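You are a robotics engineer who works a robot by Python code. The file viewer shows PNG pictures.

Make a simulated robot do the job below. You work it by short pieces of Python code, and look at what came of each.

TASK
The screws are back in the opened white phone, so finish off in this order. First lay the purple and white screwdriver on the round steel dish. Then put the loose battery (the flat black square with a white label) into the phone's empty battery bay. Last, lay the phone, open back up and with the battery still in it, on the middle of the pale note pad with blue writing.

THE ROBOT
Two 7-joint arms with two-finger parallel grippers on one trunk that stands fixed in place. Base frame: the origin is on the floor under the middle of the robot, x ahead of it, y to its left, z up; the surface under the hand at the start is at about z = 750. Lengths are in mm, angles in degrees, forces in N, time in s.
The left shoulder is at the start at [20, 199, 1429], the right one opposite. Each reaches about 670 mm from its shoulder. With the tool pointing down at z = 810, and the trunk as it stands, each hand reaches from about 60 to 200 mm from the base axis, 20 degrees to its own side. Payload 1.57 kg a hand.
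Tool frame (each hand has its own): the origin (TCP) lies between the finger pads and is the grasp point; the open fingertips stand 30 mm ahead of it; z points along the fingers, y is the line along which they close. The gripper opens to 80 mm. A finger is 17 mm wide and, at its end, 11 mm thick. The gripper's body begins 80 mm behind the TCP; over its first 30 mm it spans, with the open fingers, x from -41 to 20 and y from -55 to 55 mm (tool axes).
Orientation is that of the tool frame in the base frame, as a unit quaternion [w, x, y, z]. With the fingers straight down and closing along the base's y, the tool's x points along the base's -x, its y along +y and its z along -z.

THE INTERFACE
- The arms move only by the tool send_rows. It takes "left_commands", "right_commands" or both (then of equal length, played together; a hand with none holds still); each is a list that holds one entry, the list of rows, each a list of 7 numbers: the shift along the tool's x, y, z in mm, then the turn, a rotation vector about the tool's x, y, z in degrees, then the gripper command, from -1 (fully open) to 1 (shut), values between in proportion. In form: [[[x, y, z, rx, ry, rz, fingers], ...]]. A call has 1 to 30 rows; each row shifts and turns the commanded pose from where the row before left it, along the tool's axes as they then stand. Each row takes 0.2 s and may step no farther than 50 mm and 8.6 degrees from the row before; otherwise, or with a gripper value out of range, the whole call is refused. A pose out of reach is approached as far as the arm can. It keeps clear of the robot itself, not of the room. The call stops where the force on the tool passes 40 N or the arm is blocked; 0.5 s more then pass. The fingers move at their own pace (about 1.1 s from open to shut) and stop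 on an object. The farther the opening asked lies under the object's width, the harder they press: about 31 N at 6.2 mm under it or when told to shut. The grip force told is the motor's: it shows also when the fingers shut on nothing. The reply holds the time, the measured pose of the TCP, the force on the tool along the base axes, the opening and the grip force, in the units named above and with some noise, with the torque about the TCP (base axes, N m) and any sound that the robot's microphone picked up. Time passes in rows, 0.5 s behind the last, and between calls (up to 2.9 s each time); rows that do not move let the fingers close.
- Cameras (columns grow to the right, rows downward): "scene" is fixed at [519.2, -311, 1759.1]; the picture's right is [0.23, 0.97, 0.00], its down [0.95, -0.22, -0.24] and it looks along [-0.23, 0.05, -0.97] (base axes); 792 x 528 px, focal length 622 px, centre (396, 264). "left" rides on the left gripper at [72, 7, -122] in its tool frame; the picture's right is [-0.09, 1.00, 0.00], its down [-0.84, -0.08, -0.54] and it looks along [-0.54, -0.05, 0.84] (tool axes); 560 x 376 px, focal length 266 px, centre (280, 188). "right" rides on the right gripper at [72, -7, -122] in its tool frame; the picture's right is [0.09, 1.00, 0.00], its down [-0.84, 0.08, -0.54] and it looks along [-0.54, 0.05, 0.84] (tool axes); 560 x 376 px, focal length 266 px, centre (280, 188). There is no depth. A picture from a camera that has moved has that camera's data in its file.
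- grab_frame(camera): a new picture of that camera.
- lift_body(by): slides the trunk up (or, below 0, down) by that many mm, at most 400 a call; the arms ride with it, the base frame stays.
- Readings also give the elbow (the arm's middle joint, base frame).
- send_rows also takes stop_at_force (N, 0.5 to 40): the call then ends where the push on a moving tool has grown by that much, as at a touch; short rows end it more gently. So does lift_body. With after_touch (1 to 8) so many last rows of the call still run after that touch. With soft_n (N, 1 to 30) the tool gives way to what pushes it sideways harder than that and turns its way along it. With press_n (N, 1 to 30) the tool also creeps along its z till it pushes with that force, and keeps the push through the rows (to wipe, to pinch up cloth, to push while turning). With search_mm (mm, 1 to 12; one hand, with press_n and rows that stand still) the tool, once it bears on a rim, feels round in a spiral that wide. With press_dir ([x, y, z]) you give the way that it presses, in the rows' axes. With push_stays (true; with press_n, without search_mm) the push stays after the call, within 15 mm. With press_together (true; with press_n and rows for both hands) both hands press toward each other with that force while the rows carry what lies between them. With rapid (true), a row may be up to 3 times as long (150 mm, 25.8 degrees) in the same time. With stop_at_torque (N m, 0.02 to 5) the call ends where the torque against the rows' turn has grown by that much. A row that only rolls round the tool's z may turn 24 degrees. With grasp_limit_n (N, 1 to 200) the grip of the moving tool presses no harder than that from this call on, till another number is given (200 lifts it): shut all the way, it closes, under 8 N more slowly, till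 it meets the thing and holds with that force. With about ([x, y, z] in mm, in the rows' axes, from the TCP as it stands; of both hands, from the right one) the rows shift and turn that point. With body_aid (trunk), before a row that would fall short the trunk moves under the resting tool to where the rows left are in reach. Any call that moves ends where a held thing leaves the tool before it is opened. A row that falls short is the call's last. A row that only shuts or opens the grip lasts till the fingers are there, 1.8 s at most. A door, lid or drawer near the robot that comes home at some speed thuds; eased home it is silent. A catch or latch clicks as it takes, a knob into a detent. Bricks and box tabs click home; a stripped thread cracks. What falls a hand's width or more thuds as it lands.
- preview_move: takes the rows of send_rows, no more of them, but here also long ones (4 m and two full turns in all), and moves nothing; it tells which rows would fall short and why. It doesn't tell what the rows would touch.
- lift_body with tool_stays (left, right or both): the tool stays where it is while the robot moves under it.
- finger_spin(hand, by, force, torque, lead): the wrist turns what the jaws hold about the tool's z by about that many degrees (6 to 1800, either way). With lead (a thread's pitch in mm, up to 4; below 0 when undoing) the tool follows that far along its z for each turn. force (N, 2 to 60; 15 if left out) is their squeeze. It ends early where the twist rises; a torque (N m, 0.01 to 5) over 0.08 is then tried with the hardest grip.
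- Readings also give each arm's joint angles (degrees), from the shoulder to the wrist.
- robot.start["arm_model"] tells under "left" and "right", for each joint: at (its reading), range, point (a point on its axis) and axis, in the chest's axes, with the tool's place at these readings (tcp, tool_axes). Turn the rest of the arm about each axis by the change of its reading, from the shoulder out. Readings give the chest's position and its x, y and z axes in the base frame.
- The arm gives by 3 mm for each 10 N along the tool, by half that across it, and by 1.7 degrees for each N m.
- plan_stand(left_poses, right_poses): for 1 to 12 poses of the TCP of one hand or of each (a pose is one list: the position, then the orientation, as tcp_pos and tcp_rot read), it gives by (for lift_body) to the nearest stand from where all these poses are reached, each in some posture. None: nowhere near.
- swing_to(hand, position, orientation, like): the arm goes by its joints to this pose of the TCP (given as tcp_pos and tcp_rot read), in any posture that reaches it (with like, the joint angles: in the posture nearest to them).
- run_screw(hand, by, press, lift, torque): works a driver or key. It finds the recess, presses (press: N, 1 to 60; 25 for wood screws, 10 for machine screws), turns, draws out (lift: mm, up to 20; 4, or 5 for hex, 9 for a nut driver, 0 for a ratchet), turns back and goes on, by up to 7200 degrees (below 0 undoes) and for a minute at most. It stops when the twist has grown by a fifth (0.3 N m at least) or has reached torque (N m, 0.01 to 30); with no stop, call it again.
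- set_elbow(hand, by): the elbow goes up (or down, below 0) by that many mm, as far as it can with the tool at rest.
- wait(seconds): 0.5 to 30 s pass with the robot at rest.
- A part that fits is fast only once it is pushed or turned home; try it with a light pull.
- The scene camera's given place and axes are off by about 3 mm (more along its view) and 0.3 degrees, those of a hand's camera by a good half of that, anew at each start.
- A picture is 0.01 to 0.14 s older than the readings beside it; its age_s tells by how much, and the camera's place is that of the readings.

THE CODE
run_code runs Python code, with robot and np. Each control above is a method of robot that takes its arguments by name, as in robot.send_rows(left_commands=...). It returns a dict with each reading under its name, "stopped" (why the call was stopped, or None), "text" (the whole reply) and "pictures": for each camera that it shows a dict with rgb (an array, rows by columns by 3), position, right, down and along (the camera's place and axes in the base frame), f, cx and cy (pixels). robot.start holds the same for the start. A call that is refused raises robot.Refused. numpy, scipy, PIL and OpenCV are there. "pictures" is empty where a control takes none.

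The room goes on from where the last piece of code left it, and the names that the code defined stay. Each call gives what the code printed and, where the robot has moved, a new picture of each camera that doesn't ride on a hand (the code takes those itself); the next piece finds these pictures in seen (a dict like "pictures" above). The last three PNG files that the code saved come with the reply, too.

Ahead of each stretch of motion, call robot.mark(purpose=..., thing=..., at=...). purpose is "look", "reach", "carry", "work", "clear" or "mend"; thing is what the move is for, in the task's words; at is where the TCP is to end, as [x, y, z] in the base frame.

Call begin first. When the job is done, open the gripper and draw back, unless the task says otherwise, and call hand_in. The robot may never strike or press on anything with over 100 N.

Request:
begin()

```text
The code runs in /workdir/runs/start0.
t: 0.0
left_tcp_pos: [236.7, -42.8, 1136.0]
left_tcp_rot: [0.0, 0.0, 1.0, 0.0]
left_ft_force: [-0.4, 0.8, 0.5]
left_ft_torque: [0.02, 0.02, 0.0]
left_width: 80.1
left_grip_force: 0.0
left_joint angles: [45.3, -3.4, -67.7, 100.0, 45.1, -115.1, 83.5]
left_elbow: [196.9, 161.6, 1271.3]
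right_tcp_pos: [209.3, -279.5, 1048.2]
right_tcp_rot: [-0.001, -0.001, 1.0, -0.001]
right_ft_force: [0.1, -0.4, -0.3]
right_ft_torque: [0.04, -0.05, 0.01]
right_width: 79.9
right_grip_force: 0.0
right_joint angles: [-11.3, 53.5, -14.7, 122.7, 45.4, -89.2, 34.0]
right_elbow: [18.5, -387.3, 1277.5]
trunk travel left (down, up): [-804.0, 436.0]
chest position: [-0.9, 0.4, 1428.1]
chest axes: [[1.0, 0.0, 0.0], [0.0, 1.0, 0.0], [0.0, 0.0, 1.0]]
at 0 s; pictures: scene
```

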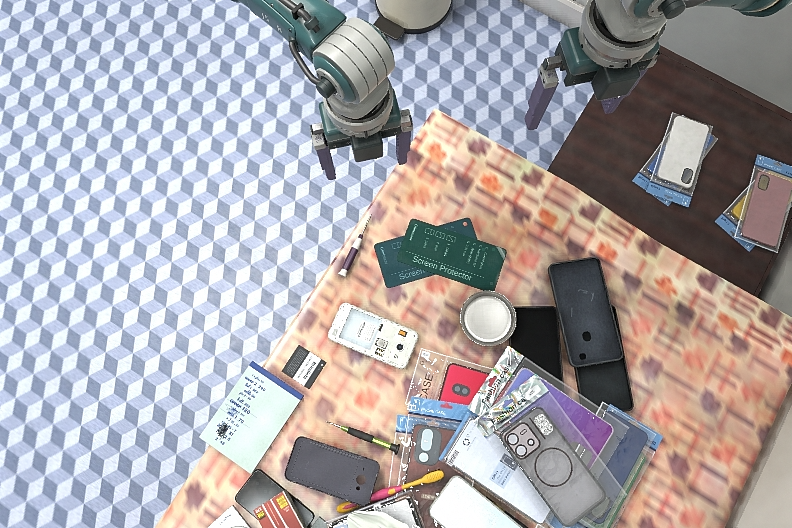

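```python
from PIL import Image
import cv2, json
print({k:(v if k not in('pictures','text') else None) for k,v in robot.start.items()})
p=robot.start['pictures']['scene']
print({k:v for k,v in p.items() if k!='rgb'})
def crop(pic,box,s,name):
    im=Image.fromarray(pic['rgb']).crop(box); im=im.resize((im.width*s,im.height*s),Image.LANCZOS); im.save(name)
crop(p,(180,180,540,500),3,'a.png')
L=robot.grab_frame(camera='left');R=robot.grab_frame(camera='right')
print(L.keys())
for n,r in(('left',L),('right',R)):
    q=r['pictures'][n]; crop(q,(0,0,560,376),2,n+'.png'); print({k:v for k,v in q.items() if k!='rgb'})
```

```text
{'stopped': None, 'text': None, 't': 0.0, 'left_tcp_pos': [236.7, -42.8, 1136.0], 'left_tcp_rot': [0.0, 0.0, 1.0, 0.0], 'left_ft_force': [-0.4, 0.8, 0.5], 'left_ft_torque': [0.02, 0.02, 0.0], 'left_width': 80.1, 'left_grip_force': 0.0, 'left_joint angles': [45.3, -3.4, -67.7, 100.0, 45.1, -115.1, 83.5], 'left_elbow': [196.9, 161.6, 1271.3], 'right_tcp_pos': [209.3, -279.5, 1048.2], 'right_tcp_rot': [-0.001, -0.001, 1.0, -0.001], 'right_ft_force': [0.1, -0.4, -0.3], 'right_ft_torque': [0.04, -0.05, 0.01], 'right_width': 79.9, 'right_grip_force': 0.0, 'right_joint angles': [-11.3, 53.5, -14.7, 122.7, 45.4, -89.2, 34.0], 'right_elbow': [18.5, -387.3, 1277.5], 'trunk travel left (down, up)': [-804.0, 436.0], 'chest position': [-0.9, 0.4, 1428.1], 'chest axes': [[1.0, 0.0, 0.0], [0.0, 1.0, 0.0], [0.0, 0.0, 1.0]], 'pictures': None, 'arm_model': {'left': {'at': [45.27, -3.38, -67.71, 99.96, 45.12, -115.15, 83.53], 'range': [[-66.0, 170.0], [-23.0, 147.0], [-147.0, 147.0], [2.0, 144.0], [-164.0, 164.0], [-115.0, 115.0], [-172.0, 172.0]], 'point': [[20.0, 137.8, 0.0], [20.0, 198.9, 0.0], [70.9, 194.7, -50.4], [195.6, 160.6, -160.0], [222.2, 91.4, -146.7], [237.5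, -43.7, -83.0], [237.5, -43.7, -138.0]], 'axis': [[0.0, -1.0, 0.0], [0.7038, 0.0, 0.7104], [-0.7092, 0.0589, 0.7026], [-0.6671, -0.3786, -0.6416], [-0.1021, 0.8996, -0.4246], [-0.9936, -0.1129, -0.0001], [-0.0001, -0.0004, 1.0]], 'slides': [False, False, False, False, False, False, False], 'tcp': [237.5, -43.6, -293.0], 'tool_axes': [[-1.0, -0.0002, -0.0001], [-0.0002, 1.0, 0.0004], [0.0001, 0.0004, -1.0]]}, 'right': {'at': [-11.34, 53.51, -14.72, 122.66, 45.41, -89.21, 34.05], 'range': [[-66.0, 170.0], [-23.0, 147.0], [-147.0, 147.0], [2.0, 144.0], [-164.0, 164.0], [-115.0, 115.0], [-172.0, 172.0]], 'point': [[20.0, -137.8, 0.0], [20.0, -198.9, 0.0], [11.6, -256.6, -41.8], [15.8, -387.3, -149.7], [84.6, -363.3, -169.1], [208.8, -279.0, -171.2], [208.8, -279.1, -226.2]], 'axis': [[0.0, -1.0, 0.0], [-0.9805, 0.0, 0.1967], [-0.117, -0.804, -0.583], [0.402, -0.5751, 0.7125], [0.8277, 0.561, -0.0142], [0.5611, -0.8278, 0.0006], [0.0, -0.0007, -1.0]], 'slides': [False, False, False, False, False, False, False], 'tcp': [208.8, -279.2, -381.2], 'tool_axes': [[-1.0, -0.0014, 0.0], [-0.0014, 1.0, -0.0007], [0.0, -0.0007, -1.0]]}}}
{'position': array([ 519.2, -311. , 1759.1]), 'right': array([0.228 , 0.9737, 0.    ]), 'down': array([ 0.9456, -0.2214, -0.2383]), 'along': array([-0.232 ,  0.0543, -0.9712]), 'f': 622.4, 'cx': 396.0, 'cy': 264.0, 'age_s': 0.037}
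dict_keys(['stopped', 'text', 'taken', 'pictures'])
{'position': array([ 166.2,  -37.5, 1258.2]), 'right': array([9.260e-02, 9.957e-01, 3.000e-04]), 'down': array([ 0.8365, -0.078 ,  0.5424]), 'along': array([ 0.5401, -0.05  , -0.8402]), 'f': 265.6, 'cx': 280.0, 'cy': 188.0, 'age_s': 0.044}
{'position': array([ 137.2, -286.6, 1170.6]), 'right': array([-0.0937,  0.9956, -0.0013]), 'down': array([0.8365, 0.0794, 0.5422]), 'along': array([ 0.5399,  0.0497, -0.8402]), 'f': 265.6, 'cx': 280.0, 'cy': 188.0, 'age_s': 0.052}
at 0 s; pictures: a.png, left.png, right.png
```

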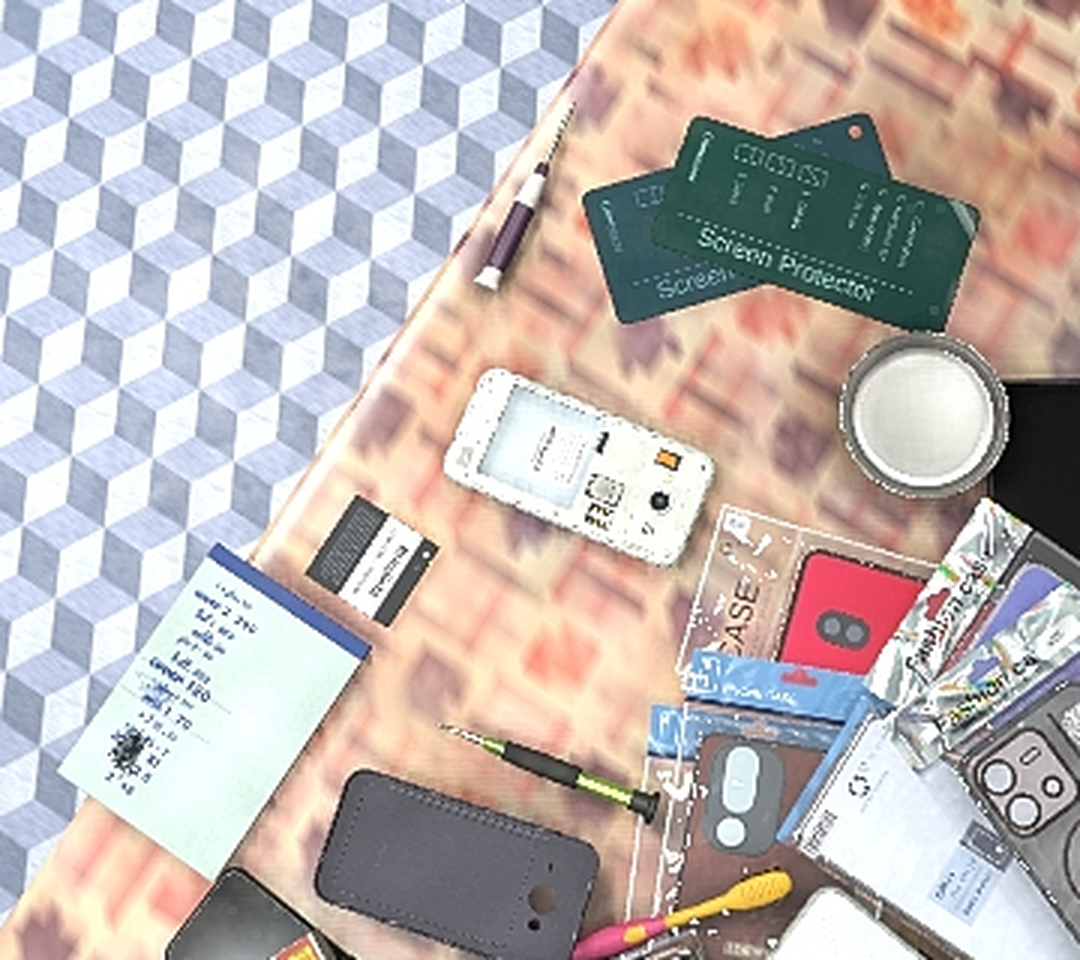

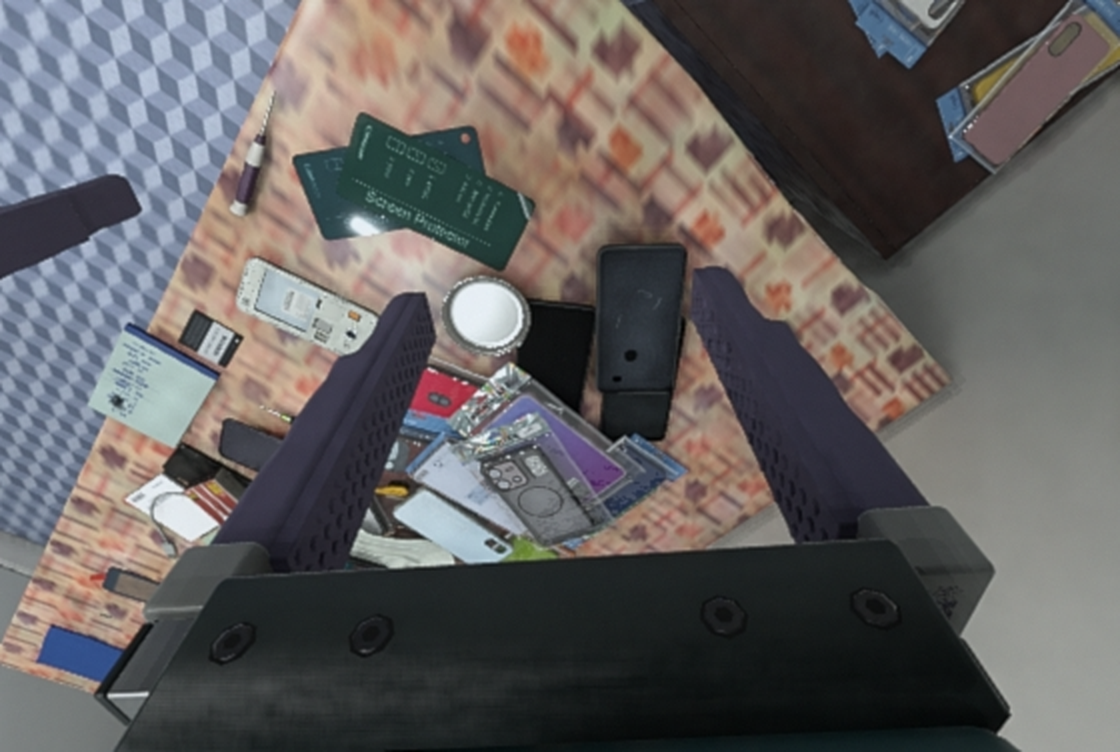

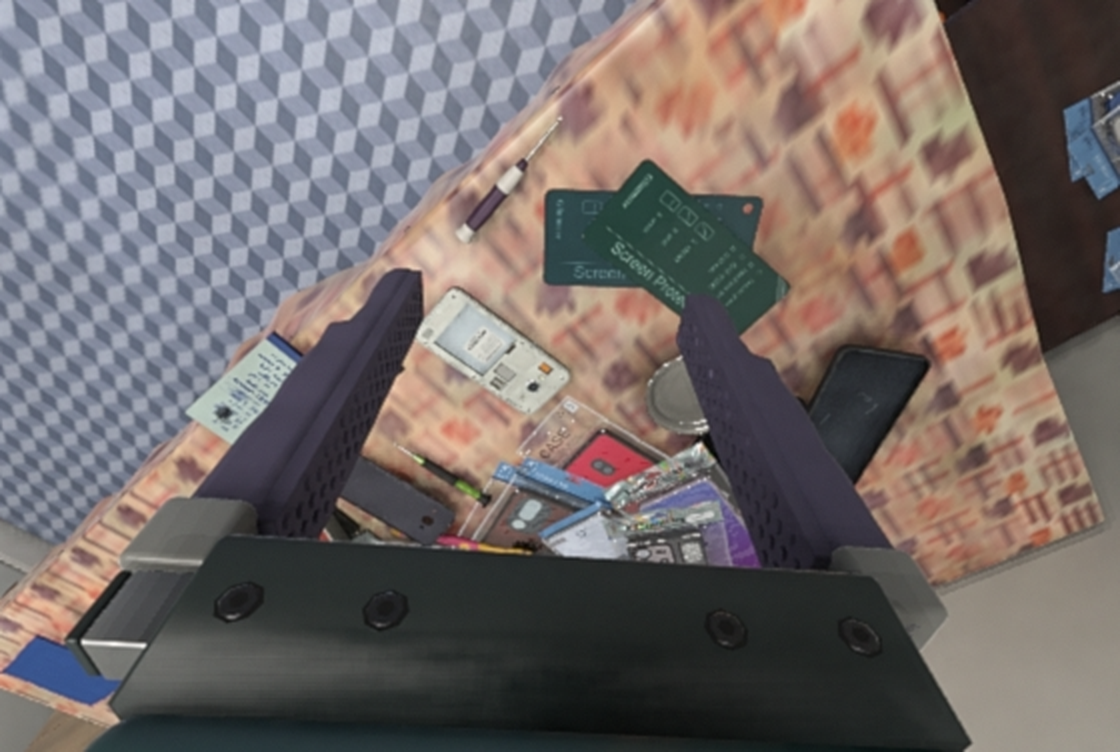

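```python
from scipy.spatial.transform import Rotation as Rot
S0=p; L0=L['pictures']['left']; R0=R['pictures']['right']
def ray(c,u,v):
    d=np.array(c['along'])+np.array(c['right'])*(u-c['cx'])/c['f']+np.array(c['down'])*(v-c['cy'])/c['f']
    return np.array(c['position'],float), d/np.linalg.norm(d)
def onz(c,u,v,z):
    o,d=ray(c,u,v); return o+d*(z-o[2])/d[2]
def proj(c,P):
    d=np.array(P,float)-c['position']; w=d@c['along']
    return np.array([c['cx']+c['f']*(d@c['right'])/w, c['cy']+c['f']*(d@c['down'])/w])
def tri(*obs):
    A=np.zeros((3,3));b=np.zeros(3)
    for c,u,v in obs:
        o,d=ray(c,u,v);M=np.eye(3)-np.outer(d,d);A+=M;b+=M@o
    P=np.linalg.solve(A,b)
    return P,[np.round(proj(c,P)-[u,v],1) for c,u,v in obs]
def ortho(c,x0,x1,y0,y1,z,s):
    # image: columns grow with +y, rows grow with +x
    ys=y0+(np.arange(int((y1-y0)*s))+.5)/s; xs=x0+(np.arange(int((x1-x0)*s))+.5)/s
    Y,X=np.meshgrid(ys,xs); D=np.stack([X,Y,np.full_like(X,z)],-1)-c['position']
    w=D@c['along']; u=c['cx']+c['f']*(D@c['right'])/w; v=c['cy']+c['f']*(D@c['down'])/w
    return cv2.remap(np.ascontiguousarray(c['rgb']),(u-.5).astype('f4'),(v-.5).astype('f4'),cv2.INTER_CUBIC)
def grid(im,x0,x1,y0,y1,s,step=20):
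    im=im.copy()
    for x in range(int(np.ceil(x0/step)*step),int(x1),step):
        r=int((x-x0)*s); cv2.line(im,(0,r),(12,r),(255,0,0),1); cv2.putText(im,str(x),(14,r+4),0,.4,(255,0,0),1)
        for y in range(int(np.ceil(y0/step)*step),int(y1),step):
            cv2.circle(im,(int((y-y0)*s),r),1,(255,0,0),-1)
    for y in range(int(np.ceil(y0/step)*step),int(y1),step):
        cc=int((y-y0)*s); cv2.line(im,(cc,0),(cc,12),(255,0,0),1); cv2.putText(im,str(y),(cc-16,24),0,.4,(255,0,0),1)
    return im
print(tri((S0,180+855/3,180+132/3),(L0,465/2,138/2),(R0,748/2,208/2)))
print(tri((S0,180+488/3,180+283/3),(L0,238/2,210/2),(R0,464/2,235/2)))
print(tri((S0,180+659/3,180+501/3),(L0,353/2,335/2),(R0,533/2,387/2)))
print(tri((S0,180+668/3,180+459/3),(L0,355/2,316/2),(R0,545/2,369/2)))
print(tri((S0,180+58/3,180+770/3),(L0,88/2,404/2),(R0,186/2,413/2)))
for n,c in (('a',S0),('b',L0),('c',R0)):
    Image.fromarray(grid(ortho(c,160,600,-660,-50,750,1.8),160,600,-660,-50,1.8,40)).save(n+'.png')
```

```text
(array([ 236.98499961, -127.50959415,  749.64124463]), [array([-1.6,  0.5]), array([0.5, 0.6]), array([ 1.6, -0.5])])
(array([ 276.70150092, -347.24242568,  760.61309738]), [array([-1.7, -0.2]), array([0.4, 0.5]), array([1.5, 0.1])])
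(array([ 415.33328945, -282.99563177,  759.06357898]), [array([-1.4,  0.6]), array([-0.4,  0.2]), array([ 1.8, -0.2])])
(array([ 394.15459668, -273.52627781,  759.24258595]), [array([-1.7,  0.4]), array([-0.1,  0.5]), array([ 1.7, -0.4])])
(array([ 477.53323105, -616.46537363,  758.15911452]), [array([-1.3, -0.7]), array([0.3, 0.8]), array([ 1.1, -0.5])])
at 0 s; pictures: a.png, b.png, c.png
```

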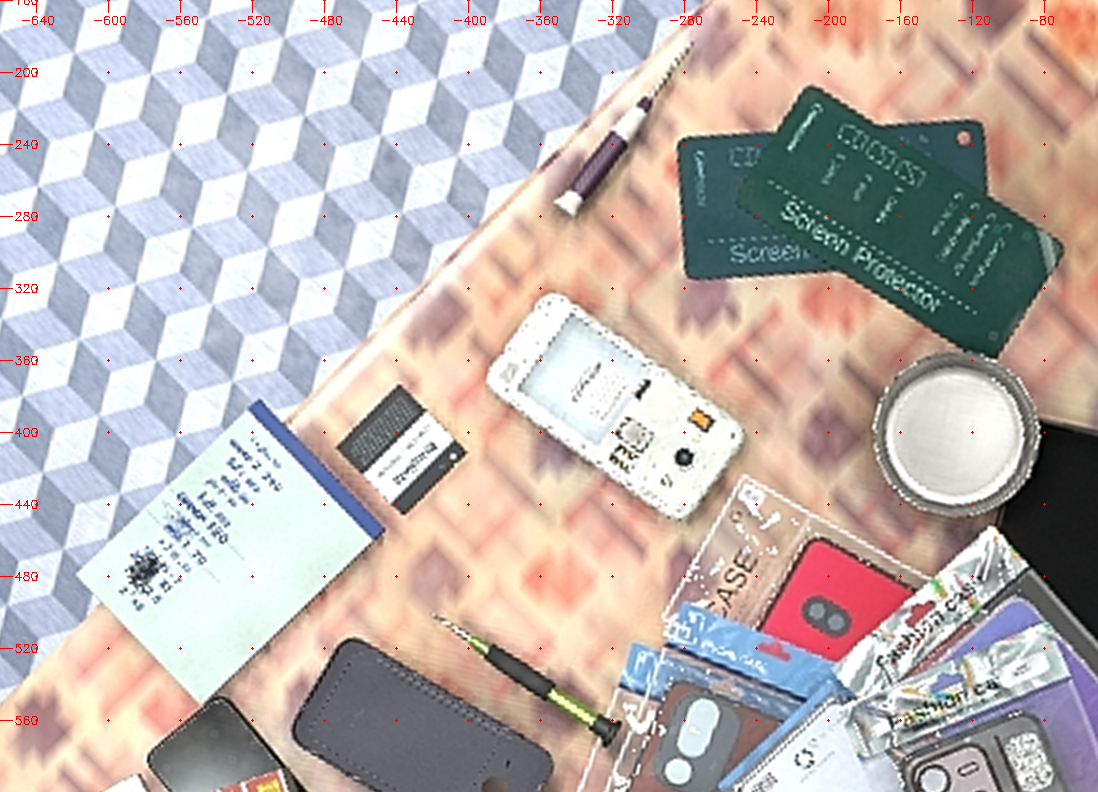

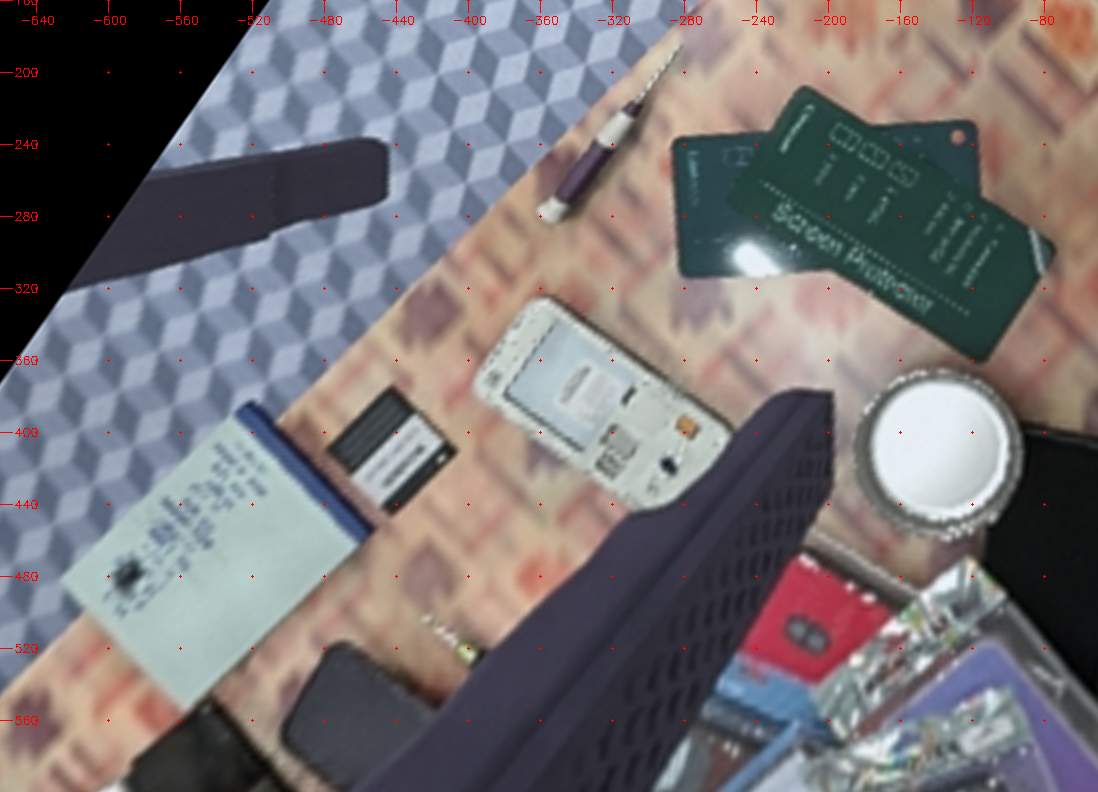

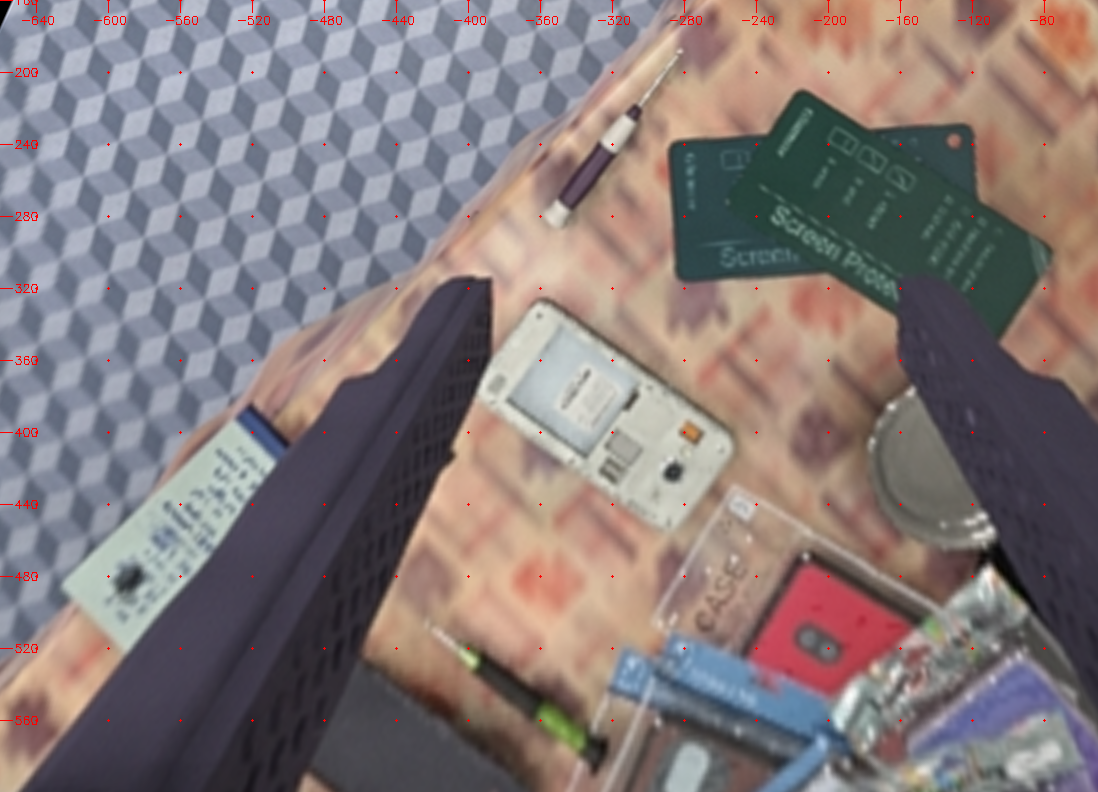

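```python
def stack(fn,c,n=6):
    ims=[]
    for i in range(n):
        q=robot.grab_frame(camera=c)['pictures'][c]; ims.append(q['rgb'].astype(float))
    q=dict(q); q['rgb']=np.mean(ims,0).round().astype('uint8'); return q
S0=stack(0,'scene');L0=stack(0,'left');R0=stack(0,'right')
def cr(pic,box,s):
    im=Image.fromarray(pic['rgb']).crop(box); return im.resize((im.width*s,im.height*s),Image.BICUBIC)
def row(ims,name):
    W=sum(i.width for i in ims);H=max(i.height for i in ims);o=Image.new('RGB',(W,H));x=0
    for i in ims:o.paste(i,(x,0));x+=i.width
    o.save(name)
row([cr(S0,(450,280,530,360),6),cr(L0,(210,125,280,195),7),cr(R0,(310,165,380,235),7)],'a.png')
row([cr(S0,(275,290,425,400),8)],'b.png')
row([cr(S0,(325,205,385,290),8),cr(R0,(220,50,290,130),8)],'c.png')
```

```text
at 0 s; pictures: a.png, b.png, c.png
```

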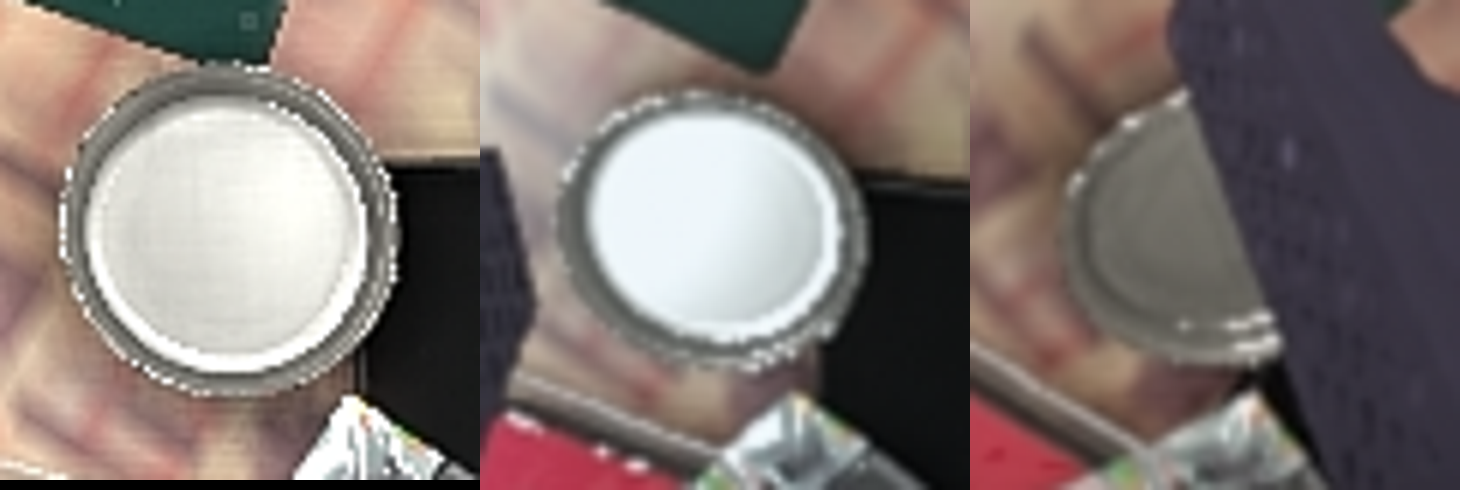

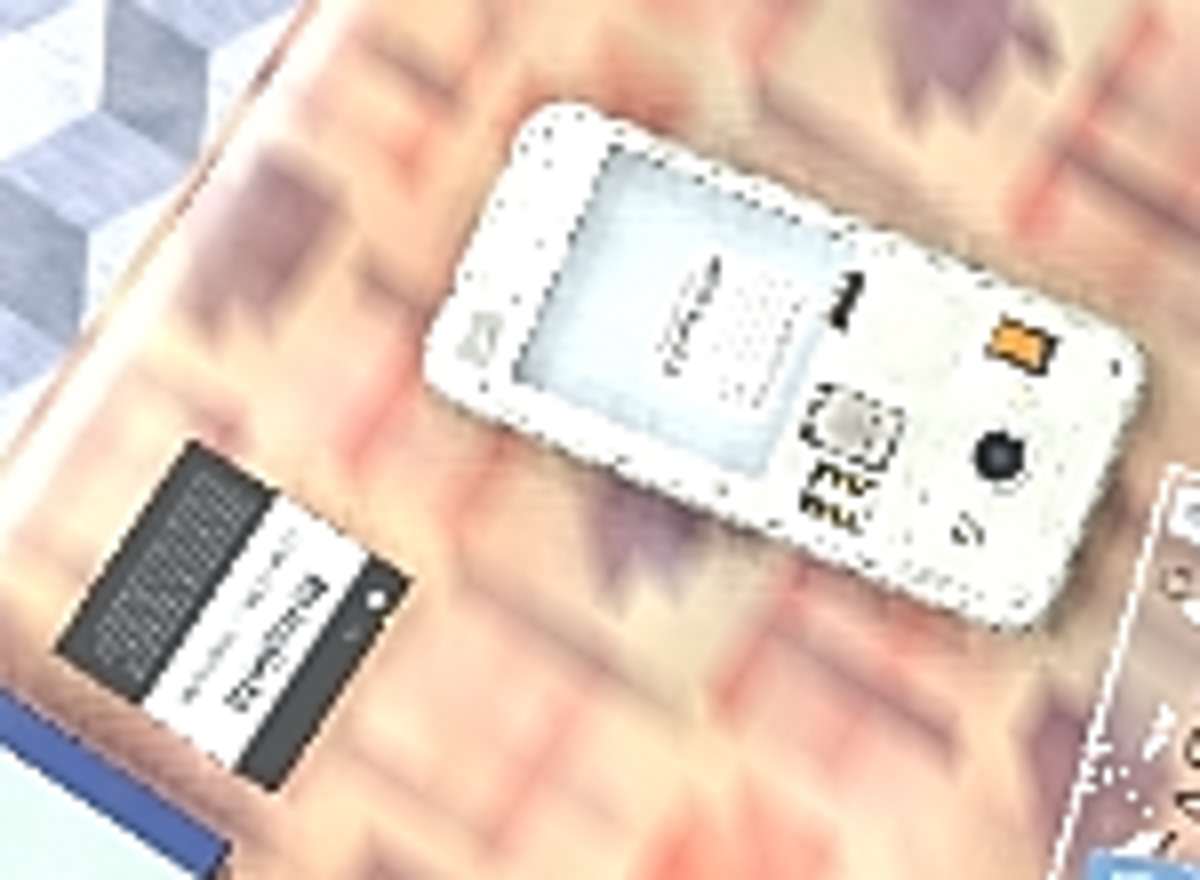

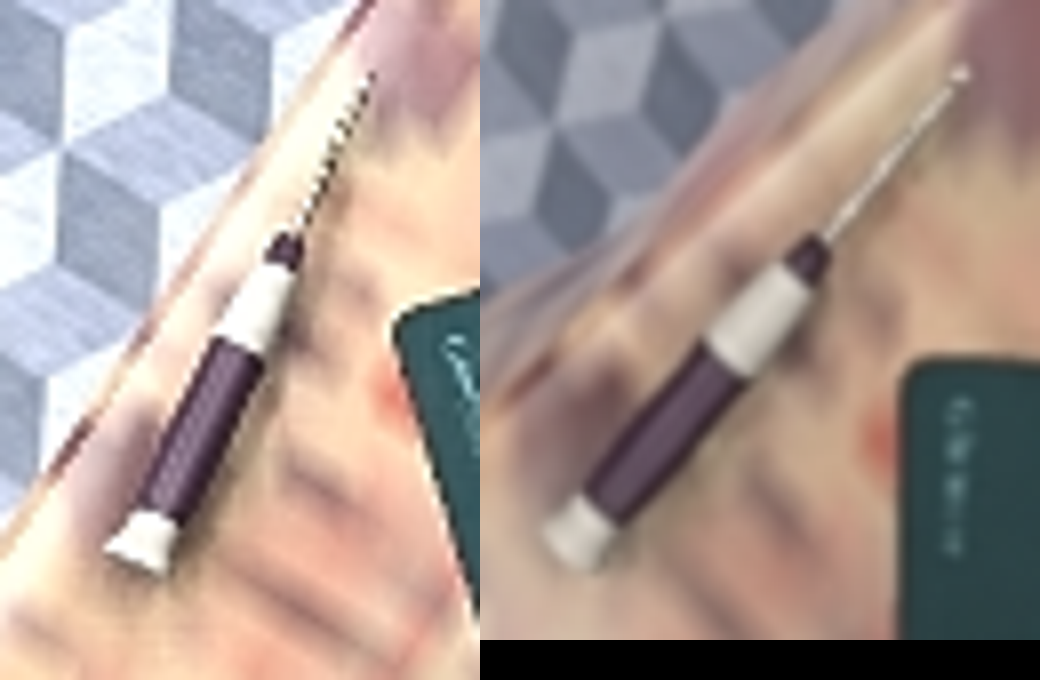

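```python
from scipy.optimize import least_squares
def gray(im): 
    g=cv2.cvtColor(im,cv2.COLOR_RGB2GRAY).astype('f4'); return cv2.GaussianBlur(g,(0,0),1.5)-cv2.GaussianBlur(g,(0,0),10)
def shift(cA,cB,x,y,z=750,h=25,m=12,s=2):
    a=gray(ortho(cA,x-h,x+h,y-h,y+h,z,s)); b=gray(ortho(cB,x-h-m,x+h+m,y-h-m,y+h+m,z,s))
    r=cv2.matchTemplate(b,a,cv2.TM_CCOEFF_NORMED); i,j=np.unravel_index(r.argmax(),r.shape)
    di=dj=0
    if 0<i<r.shape[0]-1 and 0<j<r.shape[1]-1:
        di=.5*(r[i-1,j]-r[i+1,j])/(r[i-1,j]-2*r[i,j]+r[i+1,j]); dj=.5*(r[i,j-1]-r[i,j+1])/(r[i,j-1]-2*r[i,j]+r[i,j+1])
    return np.array([(i+di)/s-m,(j+dj)/s-m]),r.max()
for x,y in[(130,-150),(180,-100),(190,-220),(330,-270),(350,-220),(280,-20),(480,-370),(400,-205),(200,20)]:
    print(x,y,[(np.round(a,1),round(float(b),2)) for a,b in (shift(S0,L0,x,y),shift(S0,R0,x,y),shift(L0,R0,x,y))])
# dish rim
ps=[(450+u/6,280+v/6) for u,v in [(60,230),(400,230),(230,63),(230,398),(110,112),(350,350),(110,350),(350,112)]]
pl=[(210+(u-480)/7,125+v/7) for u,v in [(558,220),(868,240),(700,90),(730,371),(604,125),(828,335),(610,325),(820,135)]]
pr=[(310+(u-970)/7,165+v/7) for u,v in [(1063,232),(1130,118),(1185,90),(1130,340),(1240,366),(1078,175)]]
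def res(q):
    out=[]
    for c,pts,off in((S0,ps,(1.5,-4)),(L0,pl,(0,0)),(R0,pr,(0,0))):
        for u,v in pts: out.append(np.linalg.norm(onz(c,u,v,q[2])[:2]+off-q[:2])-q[3])
    return out
f=least_squares(res,[400,-133,765,45]);print(f.x,np.round(f.fun,1))
def Rd(psi): return Rot.from_euler('z',psi,degrees=True)*Rot.from_quat([0,1,0,0])
def q_(R): x,y,z,w=R.as_quat(); return [float(w),float(x),float(y),float(z)]
poses=[[250,-328,781]+q_(Rd(-36)),[400,-135,800]+q_(Rd(-20)),[410,-441,781]+q_(Rd(-46)),[373,-339,790]+q_(Rd(-35)),[388,-322,781]+q_(Rd(55)),[467,-535,790]+q_(Rd(-47))]
print(robot.plan_stand(right_poses=poses)['text'])
poses[4]=[388,-322,781]+q_(Rd(-125))
print(robot.plan_stand(right_poses=poses)['text'])
print(onz(S0,436,110,750))
```

```text
130 -150 [(array([-0.5, -2.9]), 0.24), (array([ 2.5, -5.5]), 0.64), (array([ 5. , -0.8]), 0.22)]
180 -100 [(array([-0.5, -3.2]), 0.93), (array([ 1.6, -5.9]), 0.93), (array([ 2.2, -2.6]), 0.94)]
190 -220 [(array([ 0.1, -3.4]), 0.94), (array([ 2.4, -5.2]), 0.95), (array([ 2.3, -1.8]), 0.95)]
330 -270 [(array([-0.3, -3.6]), 0.89), (array([ 1.1, -5.5]), 0.95), (array([ 1.3, -2. ]), 0.81)]
350 -220 [(array([-2.6, -4.1]), 0.75), (array([ 1.1, -6. ]), 0.96), (array([ 1.9, -2.1]), 0.92)]
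280 -20 [(array([-0.8, -3.5]), 0.94), (array([ 1.1, -6.3]), 0.94), (array([ 1.6, -3. ]), 0.95)]
480 -370 [(array([-1.8, -4.1]), 0.47), (array([ 0.5, -5.6]), 0.95), (array([ 1.7, -1.9]), 0.41)]
400 -205 [(array([-12., -12.]), 0.19), (array([ 1. , -5.7]), 0.95), (array([ 1.8, -3.1]), 0.27)]
200 20 [(array([-1.5, -2.8]), 0.84), (array([ 1.7, -6.2]), 0.89), (array([ 3. , -3.2]), 0.88)]
[ 404.7273174  -135.16350865  766.72926425   45.72699139] [ 0.1 -0.5 -0.5 -0.4 -1.  -1.1  0.8  0.2 -0.2 -0.4  0.7 -0.6  0.1 -0.
 -1.4  0.6  0.3  0.3 -0.2 -0.   2.7  0.6]
by: None
by: None
[  19.96254854 -121.11519657  750.        ]
at 0 s; pictures: scene
```

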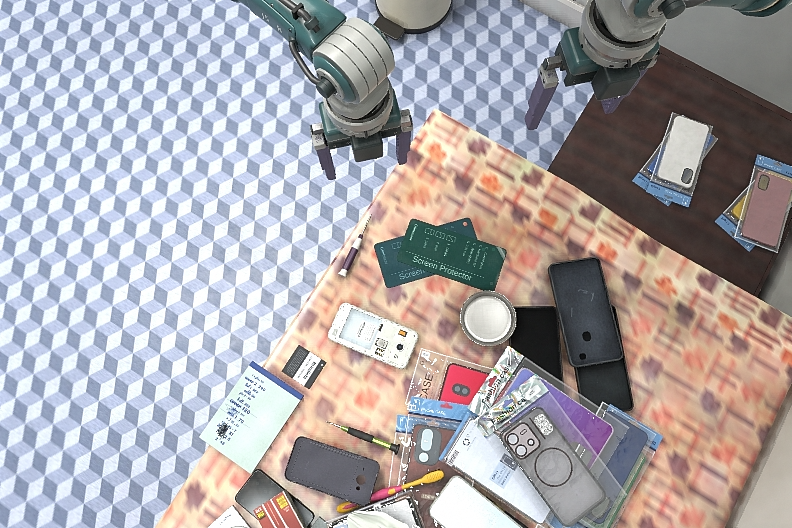

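```python
def Rt(psi,tilt=0):
    # yaw psi; tilt>0: fingers point forward (away along psi)
    return Rot.from_euler('z',psi,degrees=True)*Rot.from_euler('y',-tilt,degrees=True)*Rot.from_quat([0,1,0,0])
def tip2tcp(P,R): return np.array(P,float)-30*R.as_matrix()[:,2]
print(Rt(0,30).as_matrix().round(2))
def ps_(P,psi,t):
    R=Rt(psi,t); return [float(a) for a in tip2tcp(P,R)]+q_(R)
for name,P,psi,ts in [('sd',(250,-328,751),-36,(0,8)),('dish',(396,-135,757),0,(0,)),('bat',(410,-441,751),-46,(0,4,6,8,10,15)),('bay',(373,-339,760),-35,(0,8)),('ph55',(388,-322,756),55,(30,35,40)),('ph-125',(388,-322,756),-125,(30,35,40)),('pad',(467,-535,765),-47,(25,30,35,40,45))]:
    for t in ts: print(name,t,robot.plan_stand(right_poses=[ps_(P,psi,t)])['text'])
AM=robot.start['arm_model']
def fk(hand,q):
    m=AM[hand]; T=np.eye(4); pts=[]
    for i in range(7):
        a=np.array(m['axis'][i]);a=a/np.linalg.norm(a);pt=np.array(m['point'][i])
        pts.append(T[:3,:3]@pt+T[:3,3])
        Rm=Rot.from_rotvec(a*np.radians(q[i]-m['at'][i])).as_matrix()
        Ti=np.eye(4);Ti[:3,:3]=Rm;Ti[:3,3]=pt-Rm@pt; T=T@Ti
    return T[:3,:3]@m['tcp']+T[:3,3], T[:3,:3]@np.array(m['tool_axes']).T, pts
```

```text
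[[-0.87  0.    0.5 ]
 [ 0.    1.    0.  ]
 [-0.5   0.   -0.87]]
sd 0 by: -200.0
sd 8 by: -200.0
dish 0 by: -400.0
bat 0 by: None
bat 4 by: None
bat 6 by: -400.0
bat 8 by: -400.0
bat 10 by: -400.0
bat 15 by: -400.0
bay 0 by: -400.0
bay 8 by: -300.0
ph55 30 by: -500.0
ph55 35 by: -500.0
ph55 40 by: -500.0
ph-125 30 by: -500.0
ph-125 35 by: None
ph-125 40 by: None
pad 25 by: None
pad 30 by: None
pad 35 by: -500.0
pad 40 by: -500.0
pad 45 by: -500.0
at 0 s; pictures: scene
```

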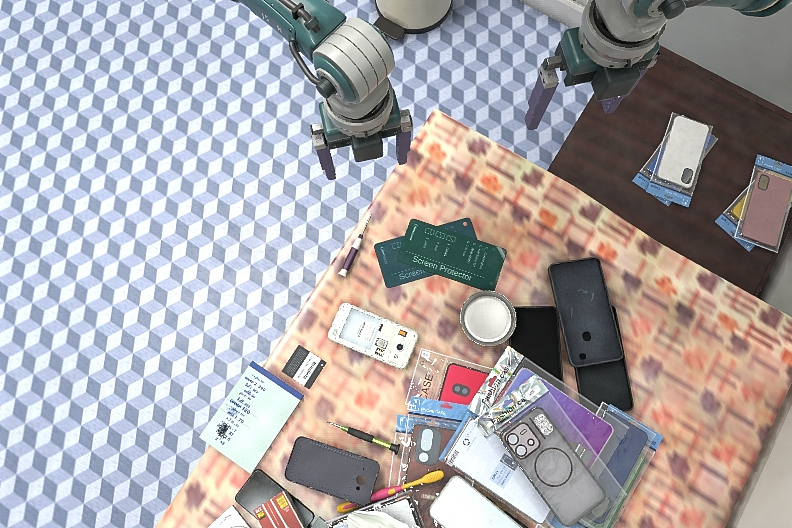

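```python
def ik(hand,P,R,chest_z,q0=None,n=12,margin=3):
    m=AM[hand]; lo=np.array(m['range'])[:,0]+margin; hi=np.array(m['range'])[:,1]-margin
    Pc=np.array(P)-[-0.9,0.4,chest_z]; Rm=R.as_matrix(); rng=np.random.default_rng(0); sols=[]
    ref=np.array(q0 if q0 is not None else m['at'])
    def res(q):
        p_,r_,_=fk(hand,q); return np.r_[p_-Pc,200*Rot.from_matrix(r_@Rm.T).as_rotvec(),0.003*(q-ref)]
    for i in range(n):
        s=np.clip(ref,lo+1,hi-1) if i==0 else rng.uniform(lo,hi)
        f=least_squares(res,s,bounds=(lo,hi),max_nfev=60); e=np.linalg.norm(f.fun[:6])
        sols.append((e>1,np.linalg.norm(f.x-ref) if e<=1 else e,e,f.x))
        if i==0 and e<1: break
    sols.sort(key=lambda a:a[:2]); return sols[0][2],sols[0][3]
for name,P,psi,t,bys in [('sd',(250,-328,751),-36,8,(-200,)),('dish',(396,-135,757),0,0,(-200,-230,-260,-300)),('dish',(396,-135,757),0,8,(-200,-230)),('bat',(410,-441,751),-46,8,(-300,-340,-380)),('bay',(373,-339,760),-35,8,(-300,-340)),('ph55',(388,-322,756),55,38,(-300,-340,-380)),('ph-125',(388,-322,756),-125,38,(-340,)),('pad',(467,-535,765),-47,38,(-300,-340,-380))]:
    for by in bys:
        R=Rt(psi,t); e,q=ik('right',tip2tcp(P,R),R,1428+by,n=4)
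        print(name,t,by,round(e,1),q.round(),(fk('right',q)[2][3]+[0,0,1428+by]).round())
```

```text
sd 8 -200 0.0 [-10.  41. -11. 101.  31. -77.  53.] [  12. -352. 1042.]
dish 0 -200 0.0 [ 42.   5. -37.  44.  27. -79.  22.] [ 195. -202. 1063.]
dish 0 -230 0.0 [ 41.   8. -38.  55.  29. -87.  25.] [ 193. -216. 1031.]
dish 0 -260 0.0 [ 42.  10. -37.  64.  30. -94.  27.] [ 194. -225. 1003.]
dish 0 -300 0.0 [ 48.  16. -46.  72.  42. -99.  35.] [ 206. -248.  983.]
dish 8 -200 0.0 [ 33.  10. -39.  63.  23. -78.  28.] [ 165. -226. 1038.]
dish 8 -230 0.0 [ 33.  12. -37.  71.  24. -85.  30.] [ 165. -234. 1009.]
bat 8 -300 0.0 [ 48.  38. -20.  40.  36. -81.  30.] [ 182. -338. 1017.]
bat 8 -340 0.0 [ 50.  43. -25.  50.  42. -88.  34.] [ 175. -354.  988.]
bat 8 -380 0.0 [ 51.  43. -18.  55.  37. -97.  33.] [ 177. -356.  954.]
bay 8 -300 0.0 [ 27.  40. -18.  86.  39. -96.  46.] [ 127. -347.  971.]
bay 8 -340 0.0 [  30.   41.  -16.   91.   41. -104.   47.] [ 134. -352.  941.]
ph55 38 -300 0.0 [ 19.  49. -11.  65.  87. -72. -76.] [  96. -377.  985.]
ph55 38 -340 0.0 [ 17.  52.  -6.  73.  86. -77. -68.] [  90. -385.  952.]
ph55 38 -380 0.0 [ 18.  56.  -5.  79.  89. -80. -62.] [  87. -397.  929.]
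ph-125 38 -340 8.7 [  72.    6.  -85.   13. -125.   98.  -46.] [ 250. -200. 1016.]
pad 38 -300 0.0 [ 43.  39. -21.  40.  20. -50.  39.] [ 168. -343. 1004.]
pad 38 -340 0.0 [ 41.  43. -18.  52.  21. -60.  39.] [ 157. -356.  968.]
pad 38 -380 0.0 [ 42.  46. -17.  59.  23. -68.  38.] [ 154. -365.  938.]
at 0 s; pictures: none, as the robot has not moved
```

```python
robot.mark(purpose='reach',thing='purple and white screwdriver',at=[250,-329,781])
r=robot.lift_body(by=-210); print(r['text'])
R1=stack(0,'right',4);L1=stack(0,'left',4)
cr(R1,(0,0,560,376),2).save('right.png');cr(L1,(0,0,560,376),2).save('left.png')
```

```text
t: 3.1
left_tcp_pos: [236.8, -43.2, 926.4]
left_tcp_rot: [0.0, 0.0, 1.0, 0.0]
left_ft_force: [-0.2, -0.3, -0.1]
left_ft_torque: [-0.02, 0.03, 0.02]
left_width: 80.1
left_grip_force: 0.1
left_joint angles: [45.2, -3.2, -67.9, 99.9, 45.1, -114.8, 83.5]
left_elbow: [195.8, 162.0, 1064.2]
right_tcp_pos: [210.4, -278.7, 839.1]
right_tcp_rot: [-0.001, -0.001, 1.0, -0.002]
right_ft_force: [-0.3, -0.1, -0.8]
right_ft_torque: [0.01, 0.02, -0.01]
right_width: 79.9
right_grip_force: 0.1
right_joint angles: [-11.2, 53.3, -14.9, 122.3, 45.2, -89.1, 33.9]
right_elbow: [14.5, -387.3, 1071.9]
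trunk travel left (down, up): [-594.0, 646.0]
chest position: [-0.0, 0.9, 1220.2]
chest axes: [[1.0, 0.0, 0.0], [0.0, 1.0, 0.0], [0.0, 0.0, 1.0]]
at 3 s; pictures: scene, right.png, left.png
```

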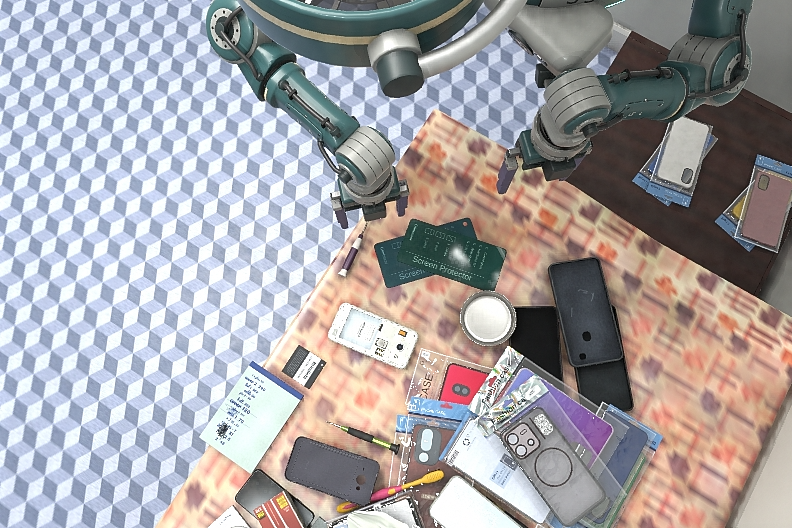

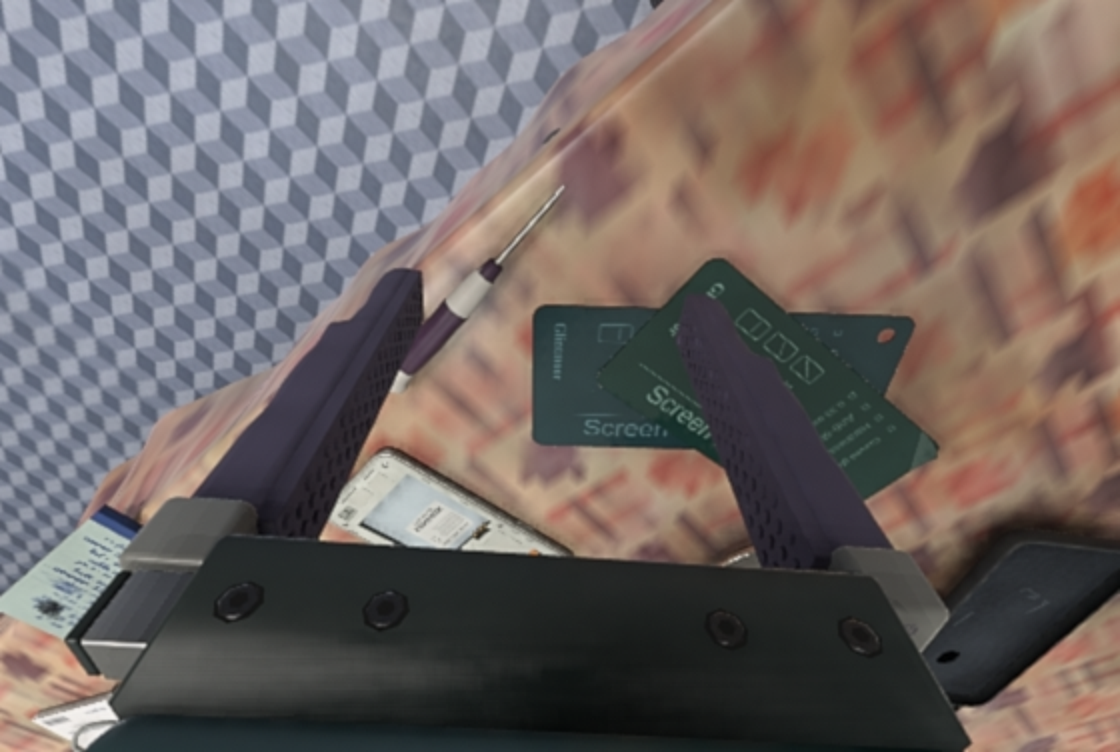

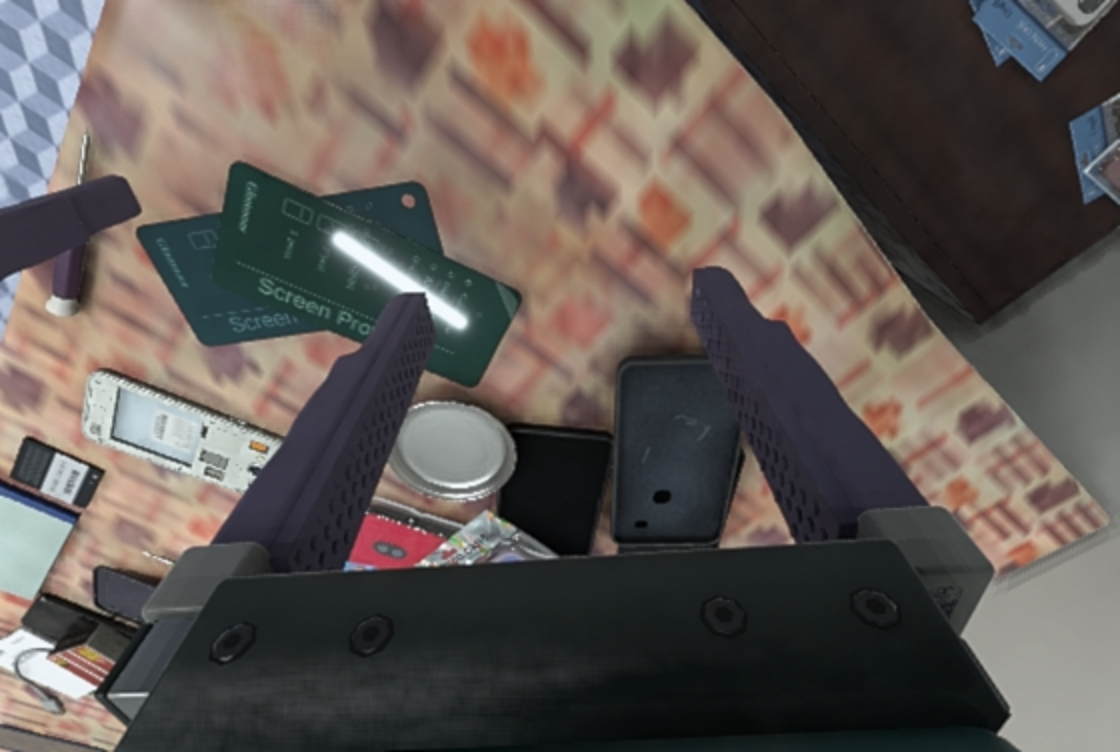

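```python
row([cr(L1,(185,190,270,260),9),cr(R1,(185,85,295,205),6)],'a.png')
for x,y in[(180,-100),(170,-200),(330,-270),(200,-240),(280,-20),(150,-140)]:
    out=[]
    for z in (746,750,754):
        out.append([(np.round(a,1).tolist(),round(float(b),2)) for a,b in (shift(R0,R1,x,y,z,h=20,m=8),shift(L0,L1,x,y,z,h=20,m=8),shift(L1,R1,x,y,z,h=20,m=8))])
    print(x,y);[print('   ',o) for o in out]
row([Image.fromarray(grid(ortho(c,170,300,-370,-260,756,5),170,300,-370,-260,5,10)) for c in (R0,R1,L1)],'b.png')
```

```text
180 -100
    [([-0.8, 2.2], 0.95), ([-1.2, -0.3], 0.97), ([2.8, 2.2], 0.96)]
    [([-1.0, 0.4], 0.97), ([-1.2, 0.1], 0.97), ([2.3, -2.1], 0.96)]
    [([-1.3, -1.4], 0.97), ([-1.2, 0.4], 0.97), ([1.6, -6.5], 0.97)]
170 -200
    [([0.2, 0.8], 0.92), ([0.3, -1.0], 0.82), ([2.8, 1.6], 0.89)]
    [([-0.1, -0.0], 0.93), ([0.2, -0.1], 0.83), ([2.1, -2.2], 0.87)]
    [([-0.5, -0.9], 0.93), ([0.1, 0.9], 0.84), ([1.7, -5.9], 0.86)]
330 -270
    [([1.8, 0.1], 0.94), ([-0.3, -1.3], 0.87), ([4.1, 1.2], 0.94)]
    [([0.1, -0.0], 0.94), ([-1.1, 0.2], 0.9), ([2.5, -2.3], 0.93)]
    [([-1.7, -0.2], 0.92), ([-2.1, 1.6], 0.89), ([0.7, -5.7], 0.9)]
200 -240
    [([-0.2, 0.9], 0.84), ([-1.1, -1.0], 0.87), ([3.9, 2.3], 0.85)]
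    [([-0.9, 0.4], 0.87), ([-1.0, 0.1], 0.83), ([3.5, -1.4], 0.81)]
    [([-1.3, -0.4], 0.89), ([-0.9, 1.2], 0.81), ([2.6, -5.1], 0.78)]
280 -20
    [([1.0, 2.8], 0.91), ([-1.0, -0.1], 0.95), ([3.8, 2.6], 0.96)]
    [([-0.2, 0.1], 0.86), ([-1.6, -0.2], 0.95), ([2.5, -2.4], 0.95)]
    [([-1.4, -3.0], 0.78), ([-2.4, -0.4], 0.96), ([1.4, -7.0], 0.95)]
150 -140
    [([-1.2, 1.7], 0.94), ([8.0, -1.5], 0.86), ([1.2, 1.9], 0.31)]
    [([-1.3, 0.1], 0.96), ([8.0, -1.5], 0.86), ([0.5, -2.2], 0.31)]
    [([-1.4, -1.4], 0.97), ([8.0, -1.0], 0.86), ([-0.3, -6.1], 0.31)]
at 3 s; pictures: a.png, b.png
```

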